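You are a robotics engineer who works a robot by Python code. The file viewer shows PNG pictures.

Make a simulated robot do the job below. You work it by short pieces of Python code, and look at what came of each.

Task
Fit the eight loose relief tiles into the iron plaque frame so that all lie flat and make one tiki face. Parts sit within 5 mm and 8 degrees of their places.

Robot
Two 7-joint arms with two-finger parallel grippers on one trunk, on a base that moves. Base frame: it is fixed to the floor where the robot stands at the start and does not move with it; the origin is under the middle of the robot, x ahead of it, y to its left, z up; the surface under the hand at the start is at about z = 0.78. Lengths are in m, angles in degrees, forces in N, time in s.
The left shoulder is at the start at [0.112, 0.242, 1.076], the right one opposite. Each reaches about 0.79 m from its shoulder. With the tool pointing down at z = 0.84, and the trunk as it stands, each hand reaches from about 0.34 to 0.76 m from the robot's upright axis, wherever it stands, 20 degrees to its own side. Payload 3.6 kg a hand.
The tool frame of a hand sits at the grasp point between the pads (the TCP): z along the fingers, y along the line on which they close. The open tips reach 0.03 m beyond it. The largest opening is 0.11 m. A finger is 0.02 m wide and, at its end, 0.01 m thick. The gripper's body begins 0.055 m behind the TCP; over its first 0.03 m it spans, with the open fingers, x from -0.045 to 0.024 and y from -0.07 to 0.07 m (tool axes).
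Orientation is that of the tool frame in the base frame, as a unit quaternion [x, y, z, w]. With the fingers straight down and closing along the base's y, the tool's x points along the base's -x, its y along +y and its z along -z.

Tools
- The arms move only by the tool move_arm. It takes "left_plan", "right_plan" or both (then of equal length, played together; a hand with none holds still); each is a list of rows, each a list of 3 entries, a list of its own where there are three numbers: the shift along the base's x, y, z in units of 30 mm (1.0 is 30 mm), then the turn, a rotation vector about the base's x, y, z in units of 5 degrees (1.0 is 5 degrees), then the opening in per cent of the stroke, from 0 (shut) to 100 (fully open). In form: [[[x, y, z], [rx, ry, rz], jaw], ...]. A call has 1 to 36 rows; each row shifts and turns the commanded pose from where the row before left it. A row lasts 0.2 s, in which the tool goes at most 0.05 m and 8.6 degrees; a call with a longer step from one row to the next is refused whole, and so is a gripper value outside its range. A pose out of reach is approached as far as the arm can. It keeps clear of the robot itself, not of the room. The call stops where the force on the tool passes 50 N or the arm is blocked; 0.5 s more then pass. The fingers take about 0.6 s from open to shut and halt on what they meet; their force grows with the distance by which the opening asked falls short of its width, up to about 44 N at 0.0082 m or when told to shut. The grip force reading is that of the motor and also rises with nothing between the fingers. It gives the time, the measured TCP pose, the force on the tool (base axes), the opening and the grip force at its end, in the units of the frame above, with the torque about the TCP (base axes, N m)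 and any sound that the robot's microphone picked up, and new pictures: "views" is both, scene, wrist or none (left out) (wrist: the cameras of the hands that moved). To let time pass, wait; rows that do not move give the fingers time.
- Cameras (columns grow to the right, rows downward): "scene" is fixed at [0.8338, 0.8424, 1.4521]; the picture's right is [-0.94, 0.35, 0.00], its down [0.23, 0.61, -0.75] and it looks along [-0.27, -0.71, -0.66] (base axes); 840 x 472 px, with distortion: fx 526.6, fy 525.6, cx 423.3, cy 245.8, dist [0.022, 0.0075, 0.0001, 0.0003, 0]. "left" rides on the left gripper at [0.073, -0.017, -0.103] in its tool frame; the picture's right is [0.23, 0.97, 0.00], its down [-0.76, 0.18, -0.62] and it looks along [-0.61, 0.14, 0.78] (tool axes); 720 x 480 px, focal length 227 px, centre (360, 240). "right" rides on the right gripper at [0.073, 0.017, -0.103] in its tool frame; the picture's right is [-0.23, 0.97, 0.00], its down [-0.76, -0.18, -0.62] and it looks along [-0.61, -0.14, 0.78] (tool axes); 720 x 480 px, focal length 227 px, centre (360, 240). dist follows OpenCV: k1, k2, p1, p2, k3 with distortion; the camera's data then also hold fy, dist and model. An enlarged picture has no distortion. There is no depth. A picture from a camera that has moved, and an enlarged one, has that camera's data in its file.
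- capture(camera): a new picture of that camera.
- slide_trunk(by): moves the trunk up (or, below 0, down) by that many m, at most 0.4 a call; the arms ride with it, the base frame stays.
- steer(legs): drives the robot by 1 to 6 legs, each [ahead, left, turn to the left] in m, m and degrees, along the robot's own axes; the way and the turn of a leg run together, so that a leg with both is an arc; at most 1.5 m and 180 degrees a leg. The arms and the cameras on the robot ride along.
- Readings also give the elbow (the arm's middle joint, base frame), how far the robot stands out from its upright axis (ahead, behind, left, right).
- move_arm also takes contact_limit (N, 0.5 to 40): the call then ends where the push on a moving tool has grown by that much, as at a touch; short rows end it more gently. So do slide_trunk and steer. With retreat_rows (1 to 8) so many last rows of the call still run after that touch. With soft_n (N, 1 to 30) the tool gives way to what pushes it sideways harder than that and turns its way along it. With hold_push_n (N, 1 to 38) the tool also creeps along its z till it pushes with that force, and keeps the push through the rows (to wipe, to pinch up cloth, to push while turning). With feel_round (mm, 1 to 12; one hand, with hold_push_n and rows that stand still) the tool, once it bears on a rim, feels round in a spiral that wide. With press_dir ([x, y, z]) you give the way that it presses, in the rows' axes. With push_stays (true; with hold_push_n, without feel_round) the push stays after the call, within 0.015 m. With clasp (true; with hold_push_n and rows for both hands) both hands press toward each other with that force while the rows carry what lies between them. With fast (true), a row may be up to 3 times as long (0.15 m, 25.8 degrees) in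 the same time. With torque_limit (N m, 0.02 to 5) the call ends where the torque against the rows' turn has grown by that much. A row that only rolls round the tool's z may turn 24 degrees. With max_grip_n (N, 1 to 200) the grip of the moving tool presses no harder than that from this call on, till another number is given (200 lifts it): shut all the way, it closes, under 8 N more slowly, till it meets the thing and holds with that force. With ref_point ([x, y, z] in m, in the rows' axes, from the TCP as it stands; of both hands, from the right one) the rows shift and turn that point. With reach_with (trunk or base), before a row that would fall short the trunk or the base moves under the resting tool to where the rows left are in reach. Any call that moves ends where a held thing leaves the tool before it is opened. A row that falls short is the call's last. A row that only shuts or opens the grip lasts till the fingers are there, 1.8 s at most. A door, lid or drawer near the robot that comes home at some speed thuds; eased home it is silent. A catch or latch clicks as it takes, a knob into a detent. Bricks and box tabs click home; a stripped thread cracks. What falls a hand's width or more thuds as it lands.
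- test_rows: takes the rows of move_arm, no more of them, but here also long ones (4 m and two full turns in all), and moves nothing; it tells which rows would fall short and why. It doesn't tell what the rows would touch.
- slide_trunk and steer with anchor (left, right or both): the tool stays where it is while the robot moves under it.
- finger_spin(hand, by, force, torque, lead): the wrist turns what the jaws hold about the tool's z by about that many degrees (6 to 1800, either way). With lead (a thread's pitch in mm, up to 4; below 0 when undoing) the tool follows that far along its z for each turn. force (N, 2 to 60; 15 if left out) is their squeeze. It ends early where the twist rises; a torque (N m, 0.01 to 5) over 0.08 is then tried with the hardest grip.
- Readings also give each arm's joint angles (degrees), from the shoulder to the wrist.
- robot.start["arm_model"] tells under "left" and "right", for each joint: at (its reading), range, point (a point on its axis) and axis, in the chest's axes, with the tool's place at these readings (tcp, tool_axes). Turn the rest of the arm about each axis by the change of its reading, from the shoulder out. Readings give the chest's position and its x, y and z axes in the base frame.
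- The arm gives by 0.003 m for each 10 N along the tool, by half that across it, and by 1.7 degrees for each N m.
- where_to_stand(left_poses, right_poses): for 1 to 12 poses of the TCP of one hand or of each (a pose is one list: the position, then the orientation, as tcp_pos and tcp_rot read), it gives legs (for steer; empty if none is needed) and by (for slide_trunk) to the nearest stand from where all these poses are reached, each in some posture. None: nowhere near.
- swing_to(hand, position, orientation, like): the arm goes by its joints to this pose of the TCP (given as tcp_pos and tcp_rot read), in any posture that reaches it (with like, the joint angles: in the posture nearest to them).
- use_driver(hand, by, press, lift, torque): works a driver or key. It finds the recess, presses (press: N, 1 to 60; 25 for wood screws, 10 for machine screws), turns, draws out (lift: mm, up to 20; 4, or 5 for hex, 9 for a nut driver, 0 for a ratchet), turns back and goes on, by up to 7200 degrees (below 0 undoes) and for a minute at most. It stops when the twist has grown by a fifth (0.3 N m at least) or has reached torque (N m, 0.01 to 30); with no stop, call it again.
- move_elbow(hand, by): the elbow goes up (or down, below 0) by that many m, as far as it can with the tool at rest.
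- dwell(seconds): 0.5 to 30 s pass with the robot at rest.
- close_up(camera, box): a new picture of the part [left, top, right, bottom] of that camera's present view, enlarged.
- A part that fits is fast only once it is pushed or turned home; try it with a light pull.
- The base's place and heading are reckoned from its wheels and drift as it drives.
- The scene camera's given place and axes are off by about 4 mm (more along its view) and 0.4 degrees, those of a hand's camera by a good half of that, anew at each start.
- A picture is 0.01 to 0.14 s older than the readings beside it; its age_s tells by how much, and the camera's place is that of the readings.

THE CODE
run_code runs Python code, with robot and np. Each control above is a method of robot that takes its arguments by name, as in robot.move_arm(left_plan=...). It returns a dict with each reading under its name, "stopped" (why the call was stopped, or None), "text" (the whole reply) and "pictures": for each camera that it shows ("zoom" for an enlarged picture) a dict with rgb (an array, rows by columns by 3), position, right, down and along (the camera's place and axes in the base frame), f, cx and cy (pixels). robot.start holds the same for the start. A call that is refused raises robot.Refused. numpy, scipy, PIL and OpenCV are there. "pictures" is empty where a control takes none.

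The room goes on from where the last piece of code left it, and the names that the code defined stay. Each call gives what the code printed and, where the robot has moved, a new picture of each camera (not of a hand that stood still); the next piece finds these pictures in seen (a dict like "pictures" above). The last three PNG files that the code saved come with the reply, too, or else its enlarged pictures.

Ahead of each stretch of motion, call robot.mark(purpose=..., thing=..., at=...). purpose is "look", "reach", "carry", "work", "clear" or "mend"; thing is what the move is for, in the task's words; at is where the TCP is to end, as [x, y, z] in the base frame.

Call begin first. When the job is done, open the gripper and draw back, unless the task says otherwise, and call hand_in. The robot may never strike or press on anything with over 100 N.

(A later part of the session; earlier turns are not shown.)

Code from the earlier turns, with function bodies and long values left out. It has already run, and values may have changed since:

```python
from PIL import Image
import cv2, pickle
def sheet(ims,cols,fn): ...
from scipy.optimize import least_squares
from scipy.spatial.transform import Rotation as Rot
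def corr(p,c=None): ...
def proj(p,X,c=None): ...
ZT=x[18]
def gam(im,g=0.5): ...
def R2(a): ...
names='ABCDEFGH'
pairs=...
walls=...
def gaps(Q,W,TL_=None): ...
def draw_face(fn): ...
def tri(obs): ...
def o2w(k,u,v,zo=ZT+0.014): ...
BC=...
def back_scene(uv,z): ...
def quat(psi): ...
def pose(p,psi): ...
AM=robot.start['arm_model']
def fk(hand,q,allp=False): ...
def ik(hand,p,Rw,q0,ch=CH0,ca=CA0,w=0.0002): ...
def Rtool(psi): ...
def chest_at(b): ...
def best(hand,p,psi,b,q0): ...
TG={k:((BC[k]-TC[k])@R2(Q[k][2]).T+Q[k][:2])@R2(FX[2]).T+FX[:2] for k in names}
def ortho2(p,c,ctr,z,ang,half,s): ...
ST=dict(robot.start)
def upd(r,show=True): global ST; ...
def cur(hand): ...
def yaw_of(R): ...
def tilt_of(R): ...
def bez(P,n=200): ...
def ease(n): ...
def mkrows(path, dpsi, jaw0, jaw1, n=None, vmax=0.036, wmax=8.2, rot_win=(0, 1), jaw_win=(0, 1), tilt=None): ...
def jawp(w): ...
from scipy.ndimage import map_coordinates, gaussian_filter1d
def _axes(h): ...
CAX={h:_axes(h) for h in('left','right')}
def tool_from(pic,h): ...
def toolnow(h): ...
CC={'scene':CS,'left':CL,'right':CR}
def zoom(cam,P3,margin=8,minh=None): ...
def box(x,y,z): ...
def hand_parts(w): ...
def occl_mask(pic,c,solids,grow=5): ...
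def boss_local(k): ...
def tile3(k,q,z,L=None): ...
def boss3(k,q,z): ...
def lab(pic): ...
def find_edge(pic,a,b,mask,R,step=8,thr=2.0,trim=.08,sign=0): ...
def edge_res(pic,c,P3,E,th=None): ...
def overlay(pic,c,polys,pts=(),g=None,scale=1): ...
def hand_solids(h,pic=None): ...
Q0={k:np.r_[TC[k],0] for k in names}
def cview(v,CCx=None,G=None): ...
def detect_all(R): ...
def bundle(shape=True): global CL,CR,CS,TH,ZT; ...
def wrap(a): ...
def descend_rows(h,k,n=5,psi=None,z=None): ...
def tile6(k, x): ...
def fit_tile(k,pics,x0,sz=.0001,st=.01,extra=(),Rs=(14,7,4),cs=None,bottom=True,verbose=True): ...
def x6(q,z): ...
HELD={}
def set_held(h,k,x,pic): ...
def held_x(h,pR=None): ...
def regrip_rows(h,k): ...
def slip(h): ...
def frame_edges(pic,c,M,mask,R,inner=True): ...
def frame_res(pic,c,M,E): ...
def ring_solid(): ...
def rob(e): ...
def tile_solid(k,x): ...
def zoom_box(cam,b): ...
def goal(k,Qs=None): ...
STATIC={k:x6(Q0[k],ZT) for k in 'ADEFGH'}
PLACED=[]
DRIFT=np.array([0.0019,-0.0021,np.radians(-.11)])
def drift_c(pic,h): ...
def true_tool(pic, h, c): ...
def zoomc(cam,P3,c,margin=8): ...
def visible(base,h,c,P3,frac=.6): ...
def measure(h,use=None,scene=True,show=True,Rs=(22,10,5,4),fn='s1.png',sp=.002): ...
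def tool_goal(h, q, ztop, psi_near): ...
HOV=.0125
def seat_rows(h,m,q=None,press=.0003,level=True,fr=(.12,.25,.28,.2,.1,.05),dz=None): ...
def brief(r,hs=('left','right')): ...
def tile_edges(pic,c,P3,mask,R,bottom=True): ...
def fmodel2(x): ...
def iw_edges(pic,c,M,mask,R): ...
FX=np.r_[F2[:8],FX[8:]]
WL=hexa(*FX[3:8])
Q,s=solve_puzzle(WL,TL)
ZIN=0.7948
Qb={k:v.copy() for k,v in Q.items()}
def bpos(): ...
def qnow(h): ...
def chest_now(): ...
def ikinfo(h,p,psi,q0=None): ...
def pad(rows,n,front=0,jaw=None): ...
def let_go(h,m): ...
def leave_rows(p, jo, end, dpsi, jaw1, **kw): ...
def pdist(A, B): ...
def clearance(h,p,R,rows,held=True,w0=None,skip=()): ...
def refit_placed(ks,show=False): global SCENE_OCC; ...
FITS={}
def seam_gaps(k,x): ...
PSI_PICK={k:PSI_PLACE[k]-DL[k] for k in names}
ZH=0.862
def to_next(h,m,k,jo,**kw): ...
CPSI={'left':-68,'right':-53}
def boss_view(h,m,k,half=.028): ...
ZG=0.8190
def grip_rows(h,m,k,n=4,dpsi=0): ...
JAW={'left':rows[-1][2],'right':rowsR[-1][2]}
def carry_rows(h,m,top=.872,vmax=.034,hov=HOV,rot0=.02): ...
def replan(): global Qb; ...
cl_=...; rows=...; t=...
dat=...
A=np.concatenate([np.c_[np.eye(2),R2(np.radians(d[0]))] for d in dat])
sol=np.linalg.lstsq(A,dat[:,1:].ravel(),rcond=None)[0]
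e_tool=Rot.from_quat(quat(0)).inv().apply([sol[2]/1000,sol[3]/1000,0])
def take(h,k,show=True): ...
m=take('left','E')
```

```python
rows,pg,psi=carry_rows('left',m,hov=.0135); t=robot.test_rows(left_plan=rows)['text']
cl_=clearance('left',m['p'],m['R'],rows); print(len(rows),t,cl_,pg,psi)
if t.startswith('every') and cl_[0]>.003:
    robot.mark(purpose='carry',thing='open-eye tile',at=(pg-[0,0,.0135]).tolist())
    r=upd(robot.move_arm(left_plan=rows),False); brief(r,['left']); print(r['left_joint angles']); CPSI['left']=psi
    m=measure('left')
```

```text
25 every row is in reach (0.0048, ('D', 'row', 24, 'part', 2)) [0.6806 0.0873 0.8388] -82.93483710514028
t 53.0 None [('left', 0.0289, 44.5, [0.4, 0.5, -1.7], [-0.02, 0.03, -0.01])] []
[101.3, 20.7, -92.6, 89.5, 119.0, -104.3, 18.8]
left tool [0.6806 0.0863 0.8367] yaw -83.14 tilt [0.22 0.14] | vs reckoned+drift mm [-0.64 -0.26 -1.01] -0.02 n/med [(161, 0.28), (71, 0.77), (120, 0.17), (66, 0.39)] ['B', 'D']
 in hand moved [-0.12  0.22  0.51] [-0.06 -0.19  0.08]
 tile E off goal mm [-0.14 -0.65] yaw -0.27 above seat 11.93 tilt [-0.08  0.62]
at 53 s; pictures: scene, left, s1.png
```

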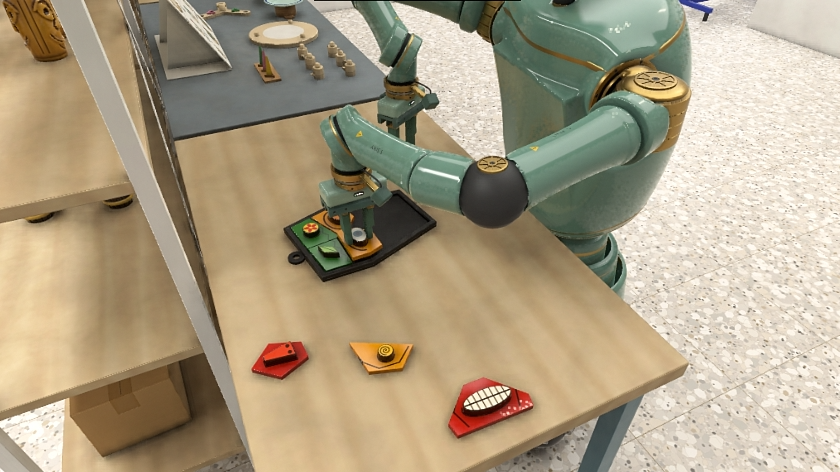

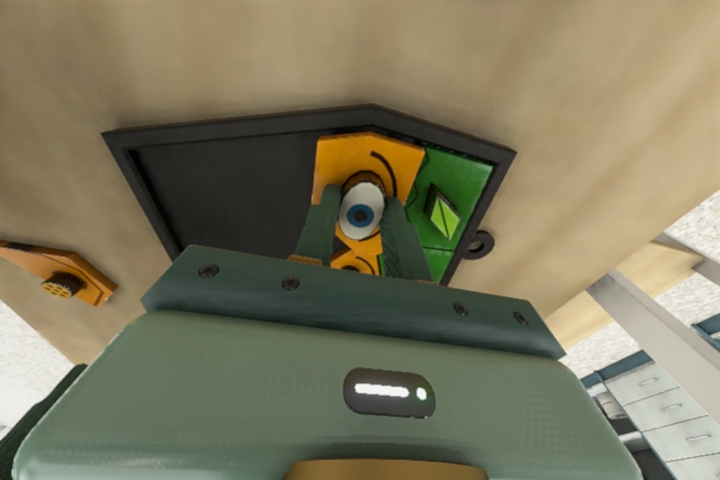

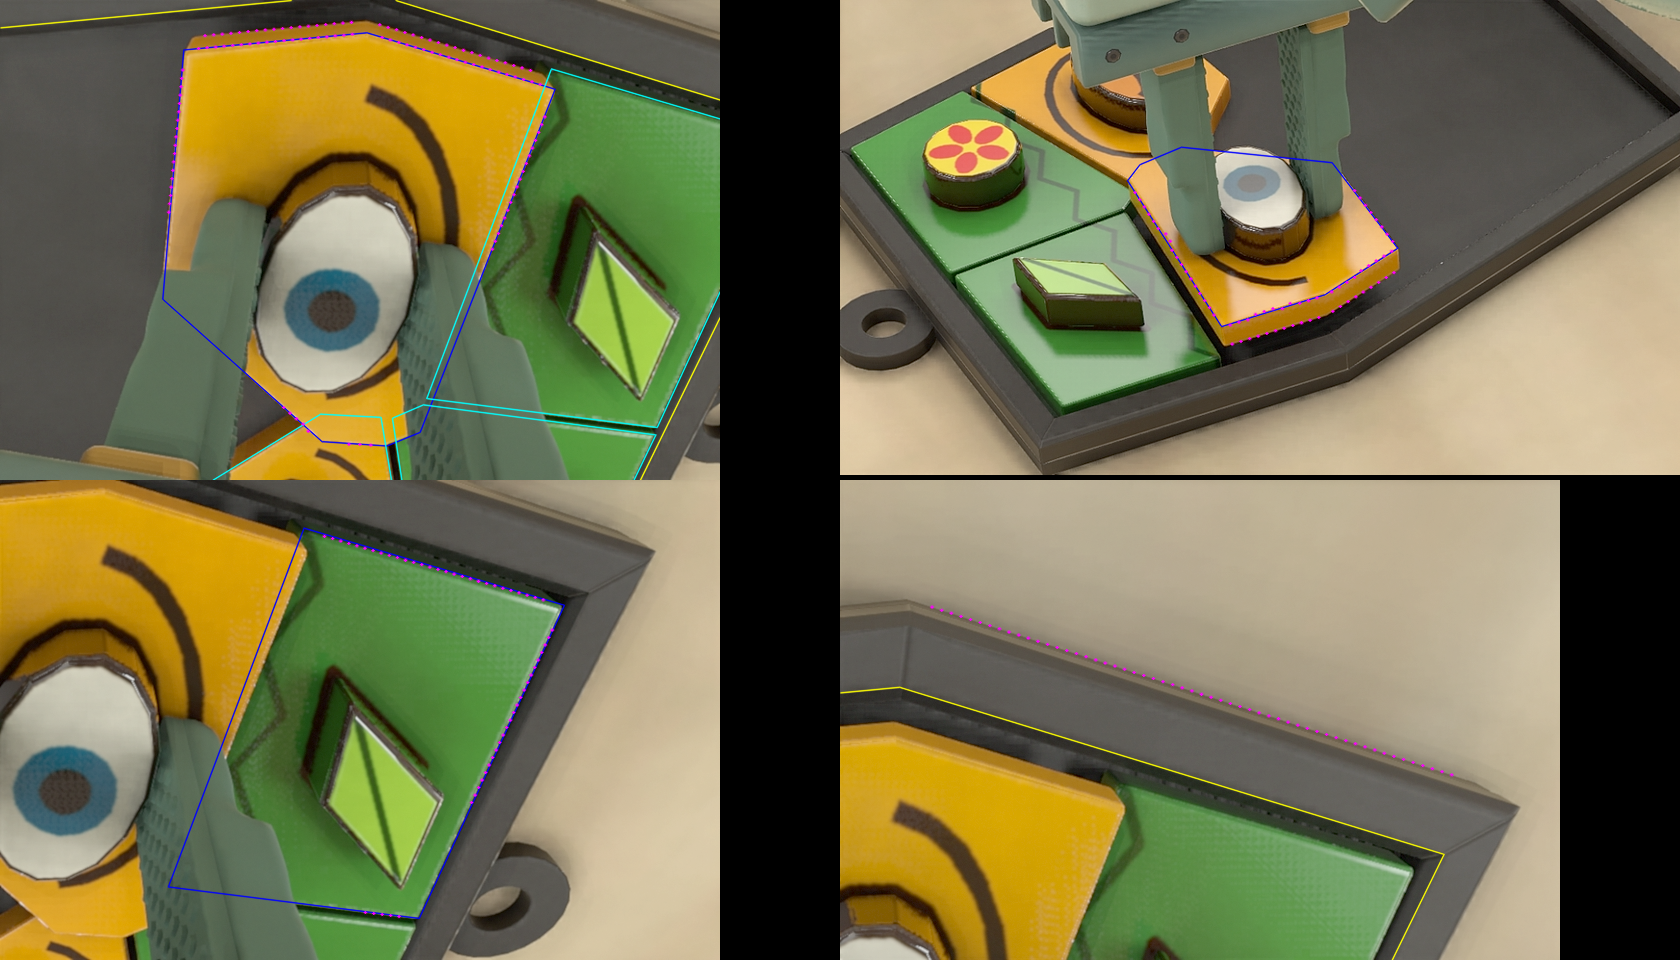

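```python
rows=seat_rows('left',m,press=.0001,fr=(.08,.2,.28,.24,.14,.06))
r=upd(robot.move_arm(left_plan=rows,contact_limit=6),False); brief(r,['left'])
m=measure('left'); seam_gaps('E',m['x'])
```

```text
t 54.3 None [('left', 0.0289, 43.9, [0.1, 0.2, -2.0], [-0.01, -0.02, -0.02])] []
left tool [0.6822 0.089  0.8244] yaw -82.41 tilt [-0.04  0.32] | vs reckoned+drift mm [ 2.54  0.11 -0.34] 0.17 n/med [(177, 0.48), (45, 0.17), (86, 0.2), (46, 0.88)] ['D']
 in hand moved [-0.06  0.12  0.29] [-0.06  0.25  0.39]
 tile E off goal mm [1.34 2.07] yaw 0.40 above seat -0.08 tilt [-0.09  1.19]
 gaps [('wall1', [-0.4, -0.8]), ('wall2', [-1.1, -1.3]), ('G?', [4.7, 4.4]), ('F?', [4.2, 3.1]), ('C', [3.5, 3.8]), ('D', [0.5, 0.1]), ('B', [2.6, 2.7])]
at 54 s; pictures: scene, left, s1.png
```

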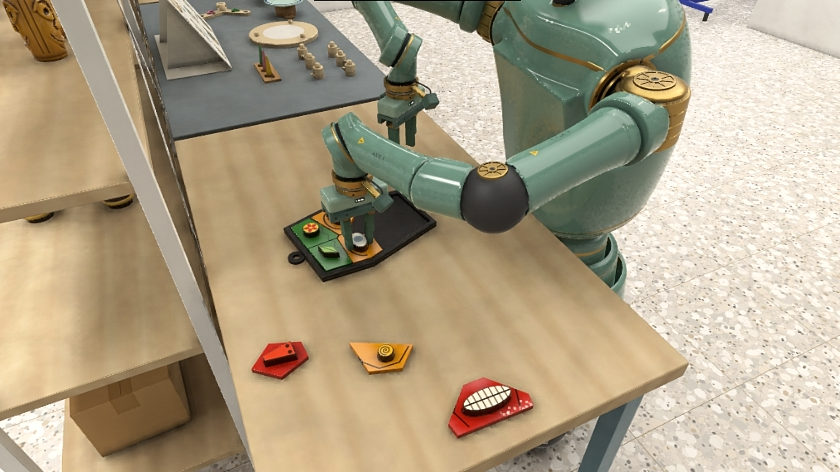

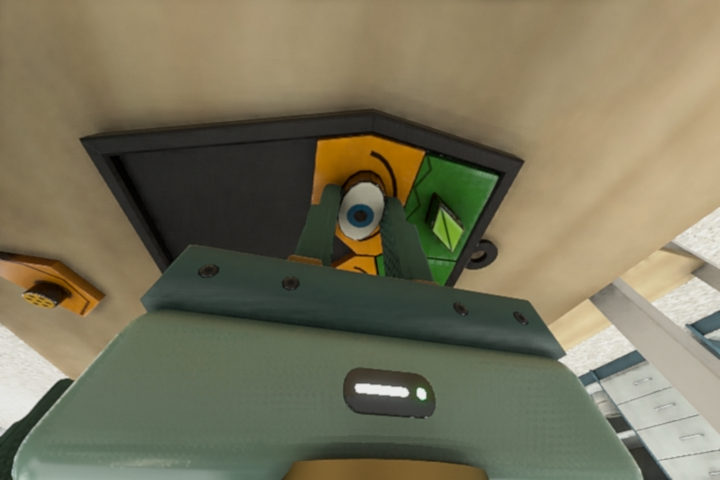

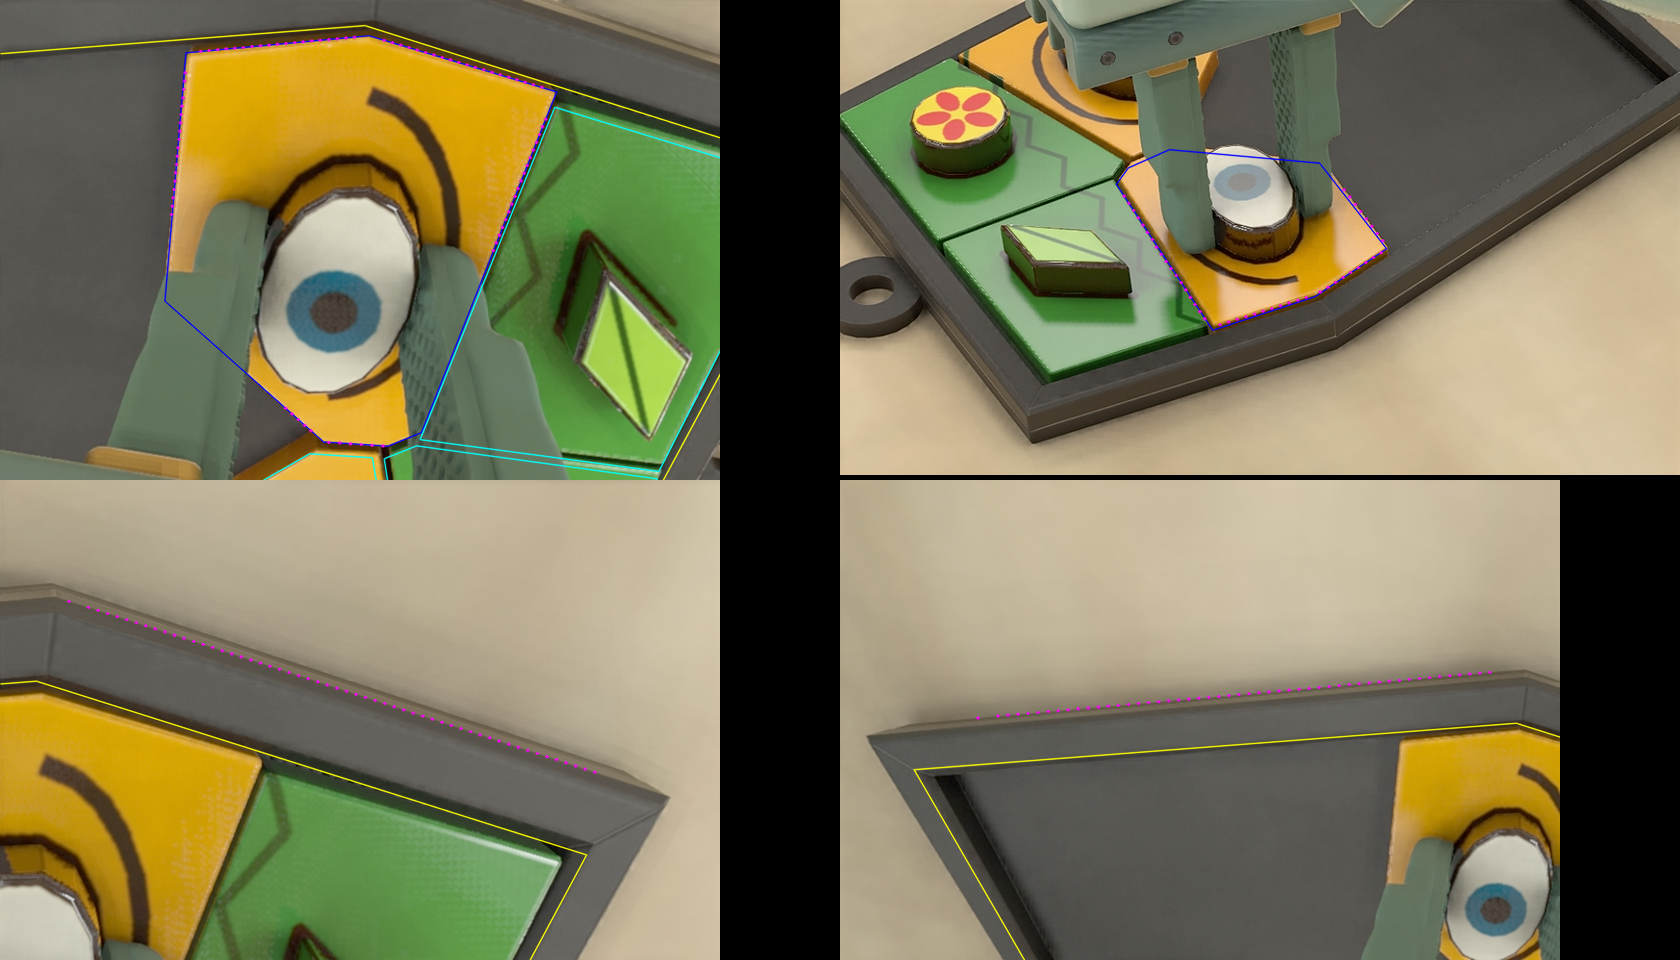

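```python
def find_edge(pic,a,b,mask,R,step=8,thr=2.0,trim=.08,sign=0,outer=False):
    d=b-a; Ln=np.linalg.norm(d)
    if Ln<14: return np.zeros((0,2))
    d=d/Ln; nrm=np.array([-d[1],d[0]]); n=int(max(2,Ln*(1-2*trim)/step)); n=min(n,60)
    outer=sign!=0 and thr>=3
    RR=R+(8 if outer else 0)
    ts=np.linspace(max(trim*Ln,5),Ln-max(trim*Ln,5),n); o=np.arange(-RR-3,RR+3.01,.5); I=lab(pic); H,W=I.shape[:2]
    C=a+ts[:,None]*d; ok=(C[:,0]>RR+6)&(C[:,0]<W-RR-6)&(C[:,1]>RR+6)&(C[:,1]<H-RR-6); C=C[ok]
    if mask is not None and len(C): C=C[mask[C[:,1].astype(int),C[:,0].astype(int)]==0]
    if not len(C): return np.zeros((0,2))
    tt=np.arange(-3,3.1,1.5); G=(C[:,None,None,:]+o[None,:,None,None]*nrm+tt[None,None,:,None]*d-.5).astype(np.float32).reshape(len(C),-1,2)
    pr=cv2.remap(I,G[...,0].copy(),G[...,1].copy(),cv2.INTER_LINEAR).reshape(len(C),len(o),len(tt),3).mean(2)
    g=gaussian_filter1d(pr,2.5,axis=1,order=1)*2
    Mg=np.linalg.norm(g*[.8,1,1],axis=2) if sign==0 else np.maximum(0,sign*g[...,0]); out=[]
    for c,m_ in zip(C,Mg):
        if outer:
            pk=[i for i in range(6,len(o)-6) if m_[i]>=m_[i-1] and m_[i]>m_[i+1] and m_[i]>max(1.8,.35*m_.max())]
            if not pk: continue
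            i=pk[-1] if sign>0 else pk[0]
        else:
            sc=m_*np.exp(-.5*(o/(R*.9))**2); sc[:6]=0; sc[-6:]=0; i=int(sc.argmax())
            if m_[i]<thr or i<=6 or i>=len(o)-7: continue
        den=m_[i-1]-2*m_[i]+m_[i+1]; sub=np.clip(.5*(m_[i-1]-m_[i+1])/den,-1,1) if den<0 else 0
        out.append(c+(o[i]+.5*sub)*nrm)
    return np.array(out).reshape(-1,2)
import inspect
H0={k:v for k,v in HELD['left'].items()}
def visible(base,h,c,P3,frac=.4):
    R,t=corr(base,c)
    if ((P3-t)@R[2]).min()<.04: return False
    if 'bm' not in base: base['bm']=occl_mask(base,CC[h],hand_solids(h,base)[:1],0)
    uv=proj(base,P3,c); m_=base['bm']; ok=[(0<u<720 and 0<v<480 and not m_[int(v),int(u)]) for u,v in uv]
    return np.mean(ok)>=frac
m=measure('left',Rs=(16,10,7,5,4,4),use=['B','C','D']); seam_gaps('E',m['x'])
SCENE_OCC=[S+np.r_[DRIFT[:2],0] for S in hand_solids('left')]
zs=zoom('scene',tile6('E',m['x'])); x,im=fit_tile('E',[zs],x6(goal('E'),ZIN),Rs=(6,4),sz=.00001); print((x[:2]-goal('E')[:2])*1000,np.degrees(x[2]-goal('E')[2])%360)
_=refit_placed('BD')
```

```text
left tool [0.681  0.0879 0.825 ] yaw -82.69 tilt [-0.03 -0.25] | vs reckoned+drift mm [ 1.25 -1.    0.2 ] -0.12 n/med [(177, 0.24), (64, 0.72), (86, 0.2), (46, 0.37)] ['B', 'D']
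 in hand moved [ 0.03 -0.09 -0.31] [-0.04 -0.24 -0.15]
 tile E off goal mm [0.36 0.86] yaw 0.07 above seat 0.19 tilt [-0.32  0.47]
 gaps [('wall1', [0.1, -0.1]), ('wall2', [0.0, -0.0]), ('G?', [3.0, 2.9]), ('F?', [3.0, 2.2]), ('C', [2.5, 2.9]), ('D', [1.4, 1.4]), ('B', [2.6, 2.7])]
E fit xy [0.6844 0.085 ] yaw -205.50 z 0.7948 tilt [-0.  0.] sd mm [0.15 0.2  0.01] n/med [(45, 0.17)]
[0.2293 1.1321] 0.21252865258835532
B scene fit: off goal [ 0.25 -0.21] 0.07 was [ 0.19 -0.08] 0.08
D scene fit: off goal [-0.43 -0.14] 0.31 was [-0.64 -0.09] 0.50
at 54 s; pictures: s1.png
```

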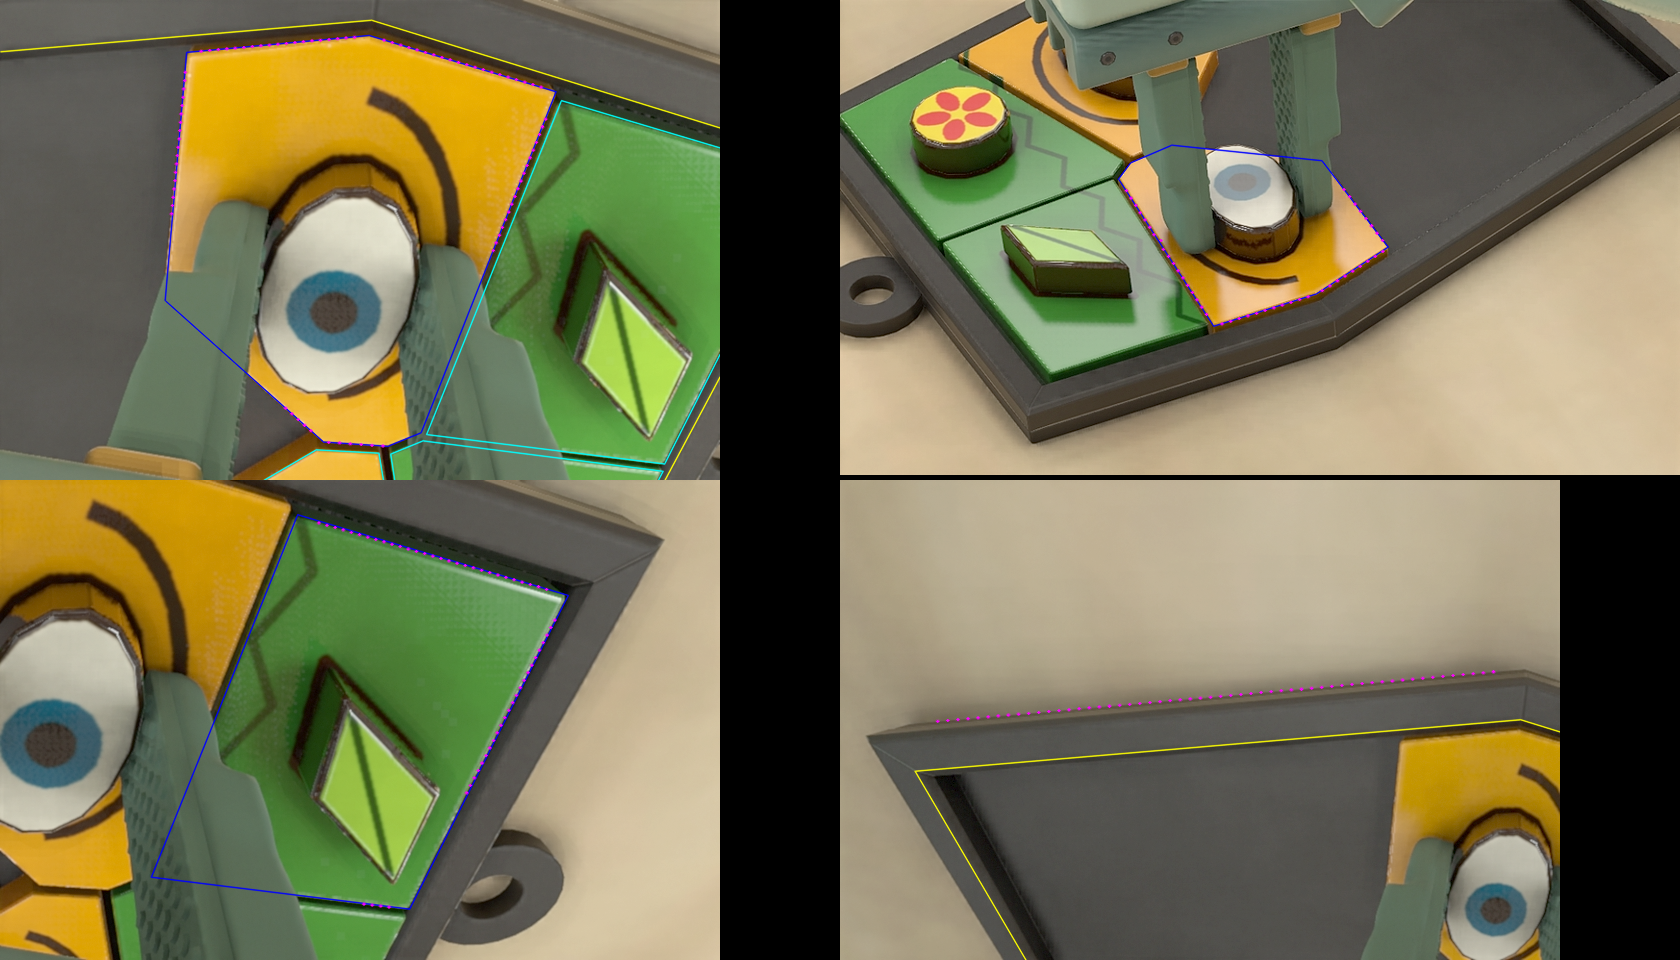

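```python
rows=to_next('left',m,'H',jawp(.045),vmax=.042)
t=robot.test_rows(left_plan=rows+[[[0,0,(ZG-ZH)/.03],[0,0,0],rows[-1][2]]])['text']
let_go('left',m); cl_=clearance('left',m['p'],m['R'],rows,False); print(len(rows),t,cl_)
if t.startswith('every') and cl_[0]>.003:
    robot.mark(purpose='reach',thing='mouth tile',at=np.r_[BC['H'],ZG].tolist())
    r=upd(robot.move_arm(left_plan=rows),False); brief(r,['left']); print(r['left_joint angles']); CPSI['left']=PSI_PICK['H']; JAW['left']=rows[-1][2]
    ims=refit_placed('BCDE')
    for k in 'BCDE': STATIC[k][:3]=FITS[k][:3]
    replan()
    m=measure('left',show=False,use=['H','F','G'])
    sheet([gam(boss_view('left',m,'H',.042),.7),ims[3]],2,'s1.png')
```

```text
16 every row is in reach (0.0061, ('Eboss', 'row', 1, 'part', 1))
t 58.3 None [('left', 0.0528, 0.1, [-0.1, 0.4, 0.4], [0.0, 0.0, 0.01])] []
[82.7, 80.6, -67.9, 103.5, 122.6, -109.9, -119.9]
B scene fit: off goal [ 0.2  -0.11] 0.08 was [ 0.19 -0.08] 0.08
C scene fit: off goal [-0.68 -0.09] 0.15 was [-0.68 -0.08] 0.19
D scene fit: off goal [-0.6  -0.14] 0.51 was [-0.64 -0.09] 0.50
E scene fit: off goal [0.38 1.22] -0.01 was [0.36 0.86] 0.07
replan {'A': [-0.6, -0.0, 0.0], 'F': [-0.3, 0.2, -0.0], 'G': [-0.2, 0.3, 0.2], 'H': [-0.2, 0.1, 0.0]} min seam 1.65 min wall 0.37
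left tool [0.6036 0.4805 0.8624] yaw -177.50 tilt [-0.86 -0.21] | vs reckoned+drift mm [ 1.25  1.25 -1.24] 0.13 n/med [(95, 0.13), (232, 0.3)] ['H', 'F']
at 58 s; pictures: scene, left, s1.png
```

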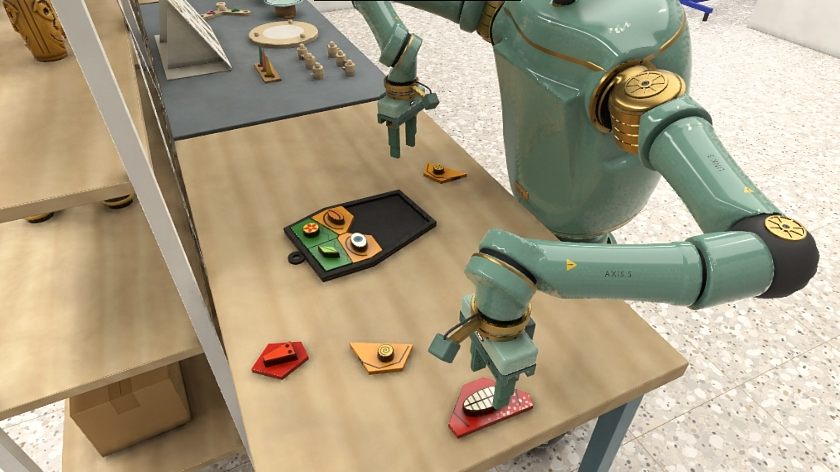

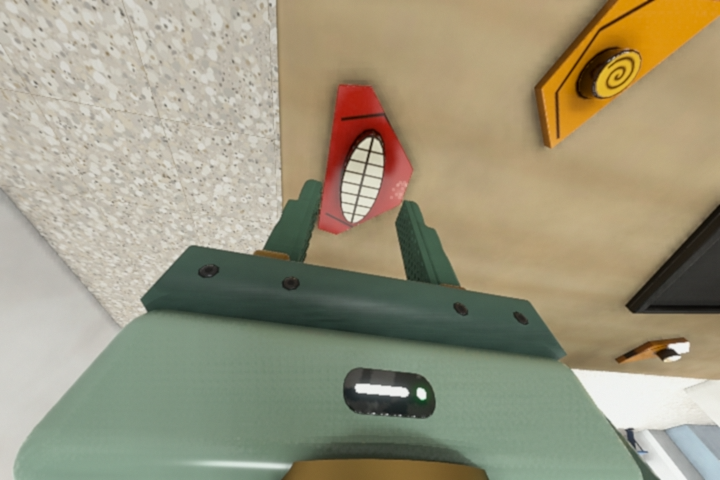

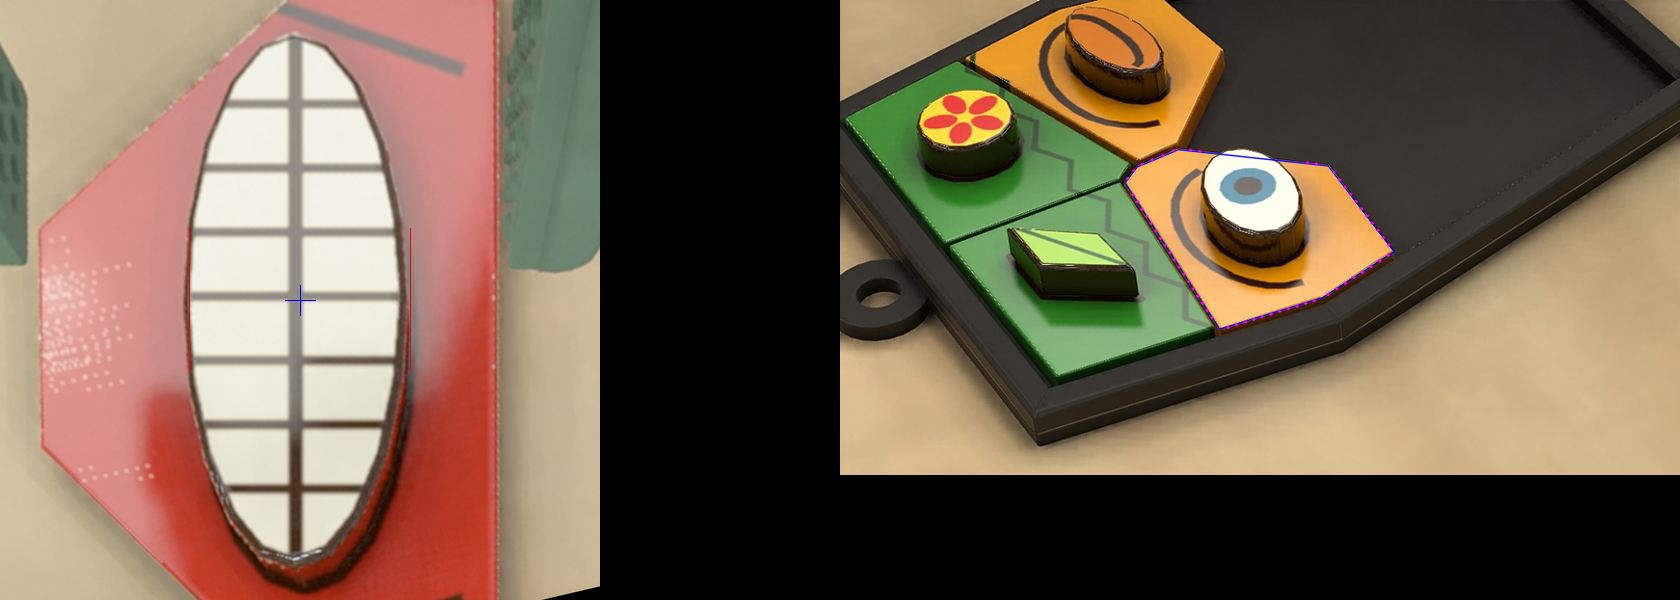

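```python
BC['H']=BC['H']+R2(np.radians(yaw_of(m['R'])))@[.0005,.0006]
r=upd(robot.move_arm(left_plan=grip_rows('left',m,'H',n=5,dpsi=.3)),False); brief(r,['left'])
m=take('left','H')
if r['stopped'] is None and r['left_grip_width']>.026:
    robot.mark(purpose='carry',thing='mouth tile',at=[float(TG['H'][0]),float(TG['H'][1]),.825])
    r=upd(robot.move_arm(left_plan=[[[0,0,d/30],[0,0,0],0] for d in(1.5,4.5,10,14,12,6)]),False); brief(r,['left'])
    if r['stopped'] is None:
        r=upd(robot.steer(legs=[[0,0,-16]]))
```

```text
t 60.4 None [('left', 0.0309, 44.1, [-0.4, -0.2, 1.4], [0.06, 0.21, 0.0])] []
left tool [0.6021 0.4791 0.8193] yaw -177.40 tilt [0.47 0.03] | vs reckoned+drift mm [ 0.7   1.04 -0.2 ] 0.08 n/med [(57, 0.11), (100, 0.41)] ['F']
 inliers [57, 57, 57, 57, 57, 57, 57, 57, 57]
 taken H shift [-0.31  0.12  0.87] 0.53 in tool [0.0002 0.001  0.0303] n 64 0.29
t 62.1 None [('left', 0.0309, 43.8, [-0.6, -0.2, -1.6], [-0.02, -0.01, 0.01])] []
clock: 63.4
left_tcp_pos: [0.7096, 0.3331, 0.8669]
left_tcp_rot: [0.993, -0.118, 0.0, -0.003]
left_ft_force: [-0.5, 0.7, -2.0]
left_wrist_torque: [-0.01, 0.02, 0.02]
left_grip_width: 0.0309
left_grip_force: 43.8
left_joint angles: [82.4, 80.4, -66.7, 104.5, 122.8, -112.2, -117.6]
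left_elbow: [0.4657, 0.4917, 1.0524]
right_tcp_pos: [0.4666, -0.2197, 0.8802]
right_tcp_rot: [0.565, 0.825, 0.001, 0.001]
right_ft_force: [-0.2, -0.8, -0.3]
right_wrist_torque: [0.0, 0.01, 0.0]
right_grip_width: 0.0483
right_grip_force: 0.0
right_joint angles: [122.1, 40.1, -108.1, 134.0, -112.4, 90.6, -62.7]
right_elbow: [0.3637, -0.4853, 1.1378]
trunk travel left (down, up): [-0.19, 0.573]
robot x, y, heading: [0.132, 0.0184, -16.2]
stands out: [0.567, 0.296, 0.61, 0.49]
chest position: [0.2257, -0.006, 1.078]
chest axes: [[0.9272, -0.2662, -0.2636], [0.2758, 0.9612, -0.0006], [0.2535, -0.0722, 0.9646]]
at 63 s; pictures: scene, right, left, s1.png
```

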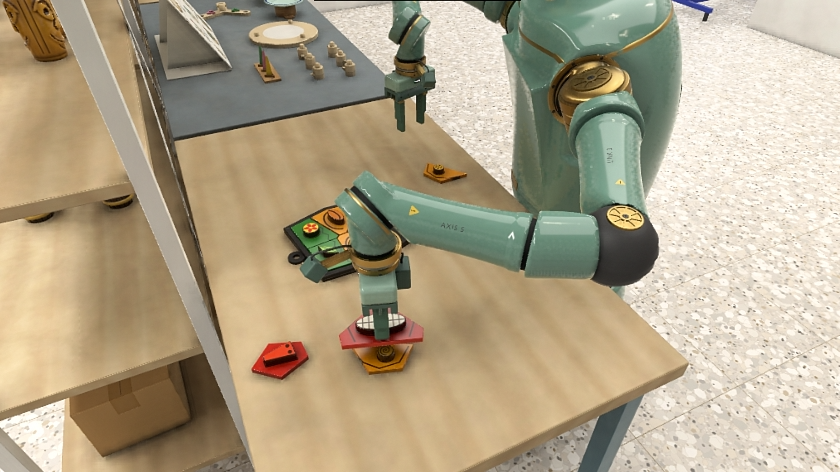

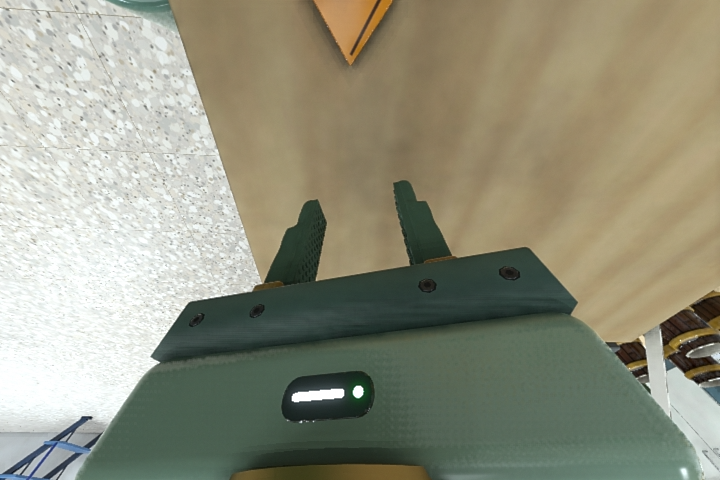

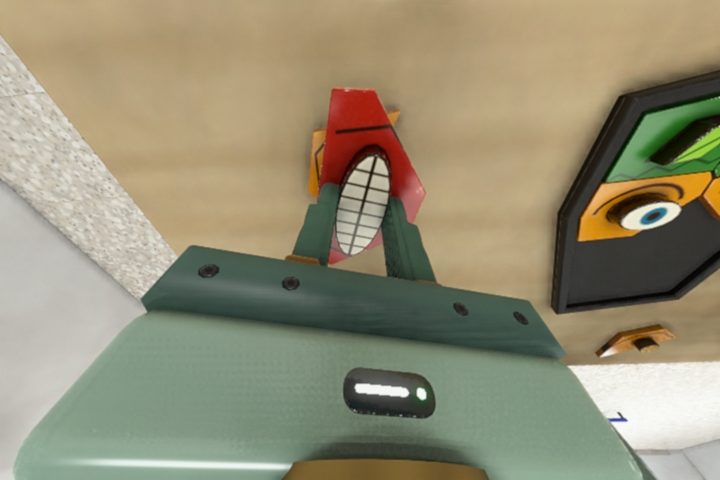

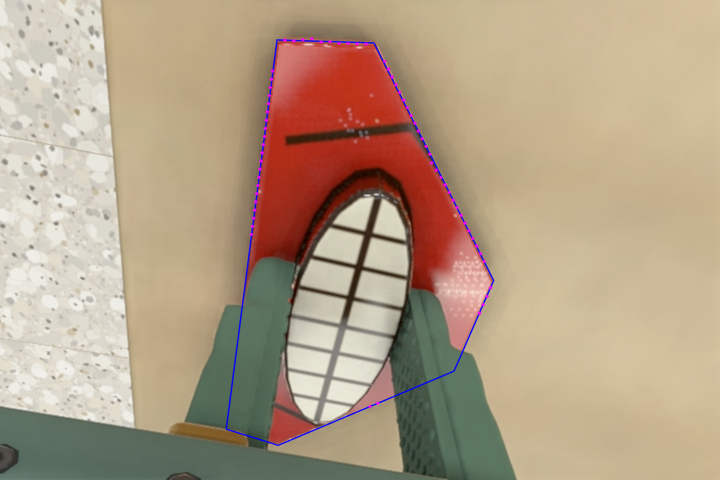

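```python
_hs=hand_solids
def arm_solids():
    out=[]
    for h in('left','right'):
        el=np.array(ST[h+'_elbow']); wr=np.array(ST[h+'_tcp_pos'])+[0,0,.19]; ch,ca=chest_now(); sh=ca@np.array(AM[h]['point'][1])+ch
        ball=np.array([[np.cos(a)*np.cos(b),np.sin(a)*np.cos(b),np.sin(b)] for a in np.linspace(0,6.28,10) for b in np.linspace(-1.57,1.57,6)])
        out+=[np.r_[el+ball*.065,wr+[0,0,.02]+ball*.05],np.r_[el+ball*.065,sh+ball*.06],np.r_[wr+ball*.05,wr-[0,0,.08]+ball*.045]]
    return out
_om=occl_mask
def occl_mask(pic,c,solids,grow=5):
    if pic.get('cam')=='scene' and pic.get('live',True): solids=list(solids)+arm_solids()
    return _om(pic,c,solids,grow)
SCENE_OCC=[S+np.r_[DRIFT[:2],0] for S in hand_solids('left')]
base=robot.capture(camera='left')['pictures']['left']; xh=held_x('left',true_tool(base,'left',drift_c(base,'left')))
zs=zoom('scene',tile6('H',xh),14); x,im=fit_tile('H',[zs],xh,Rs=(24,14,8,4),sz=.0005); d=x-xh; print(d[[0,1,3]]*1000,np.degrees(d[2]))
Image.fromarray(im[0]).save('s2.png')
DRIFT[:2]+=d[:2]
m=measure('left',Rs=(20,10,7,5,4),use=['E','D','A'])
```

```text
H fit xy [0.7109 0.3317] yaw -15.81 z 0.8371 tilt [-0.02  0.19] sd mm [0.15 0.38 0.46] n/med [(122, 0.7)]
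[0.6072 0.6396 0.1343] -0.14387869198559247
left tool [0.711  0.3326 0.8675] yaw 166.45 tilt [ 0.45 -0.12] | vs reckoned+drift mm [0.01 0.17 0.3 ] 0.05 n/med [(203, 0.29), (311, 0.55), (67, 0.24), (119, 0.65)] ['E', 'D', 'A']
 in hand moved [-0.06  0.04  0.05] [-0.03  0.17 -0.07]
 tile H off goal mm [138.86 319.81] yaw -117.41 above seat 42.47 tilt [ 0.16 -0.09]
at 63 s; pictures: s2.png, s1.png
```

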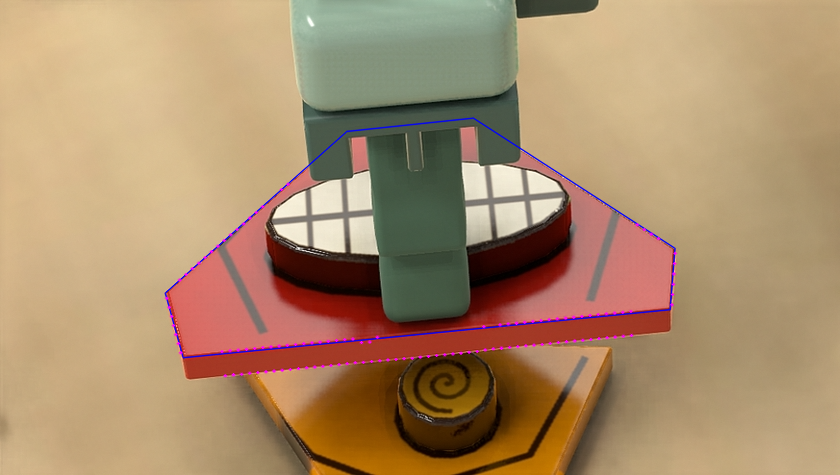

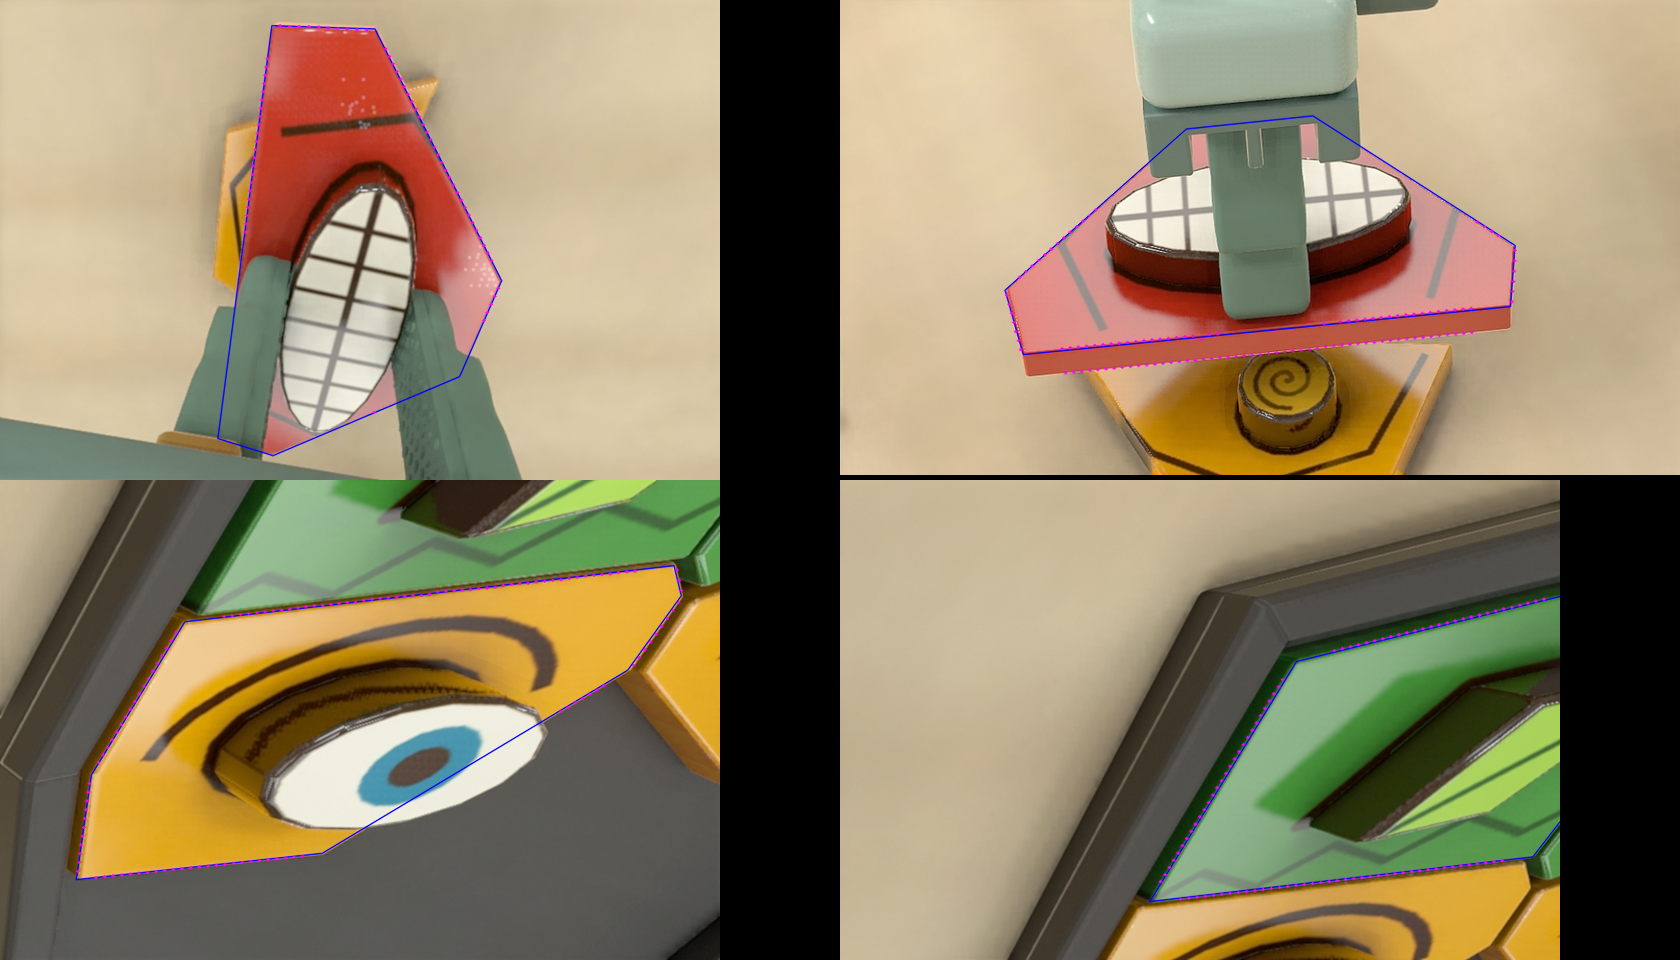

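```python
def air_rows(h,m,psi_near,hov=HOV,vmax=.036):
    k=HELD[h]['k']; p=m['p']; pg,psi=tool_goal(h,goal(k),ZIN+hov,psi_near+0); psi0=CPSI[h]+wrap(yaw_of(m['R'])-CPSI[h]); p2=pg+[0,0,.008]
    path=np.r_[bez([p,np.r_[(p[:2]+pg[:2])/2,p[2]+.003],np.r_[pg[:2],.878],p2]),np.linspace(p2,pg,10)]
    L=np.linalg.norm(np.diff(path,axis=0),axis=1).sum()
    return mkrows(path,psi-psi0,0,0,vmax=vmax,rot_win=(0,1-.015/L),tilt=tilt_of(m['R'])),pg,psi
Qb['H']=Q['H'].copy(); CPSI['left']=-193.5; CPSI['right']=-69
rows,pg,psi=air_rows('left',m,-76); t=robot.test_rows(left_plan=rows)['text']
cl_=clearance('left',m['p'],m['R'],rows); print(len(rows),t,cl_,pg,psi)
if t.startswith('every') and cl_[0]>.003:
    robot.mark(purpose='carry',thing='mouth tile',at=(pg-[0,0,HOV]).tolist())
    r=upd(robot.move_arm(left_plan=rows),False); brief(r,['left']); print(r['left_joint angles']); CPSI['left']=psi
    m=measure('left',Rs=(16,10,7,5,4,4),use=['A','C','E'])
```

```text
18 every row is in reach (0.005, ('frame', 'row', 17, 'part', 2)) [0.5715 0.0117 0.8375] -76.13838123090261
t 67.4 None [('left', 0.0309, 44.3, [0.2, -0.3, -2.4], [0.02, 0.0, -0.02])] []
[100.1, 35.4, -93.2, 123.7, 116.2, -105.6, 61.8]
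left tool [0.5699 0.0111 0.8371] yaw -76.17 tilt [-0.17 -0.27] | vs reckoned+drift mm [-0.91 -1.36 -0.67] 0.04 n/med [(160, 0.49), (392, 0.76), (67, 0.29), (37, 0.44)] ['A', 'C', 'E']
 in hand moved [-0.31  0.52  0.31] [-0.04  0.04 -0.01]
 tile H off goal mm [-1.69 -0.27] yaw -0.08 above seat 12.34 tilt [-0.02 -0.55]
at 67 s; pictures: scene, left, s1.png
```

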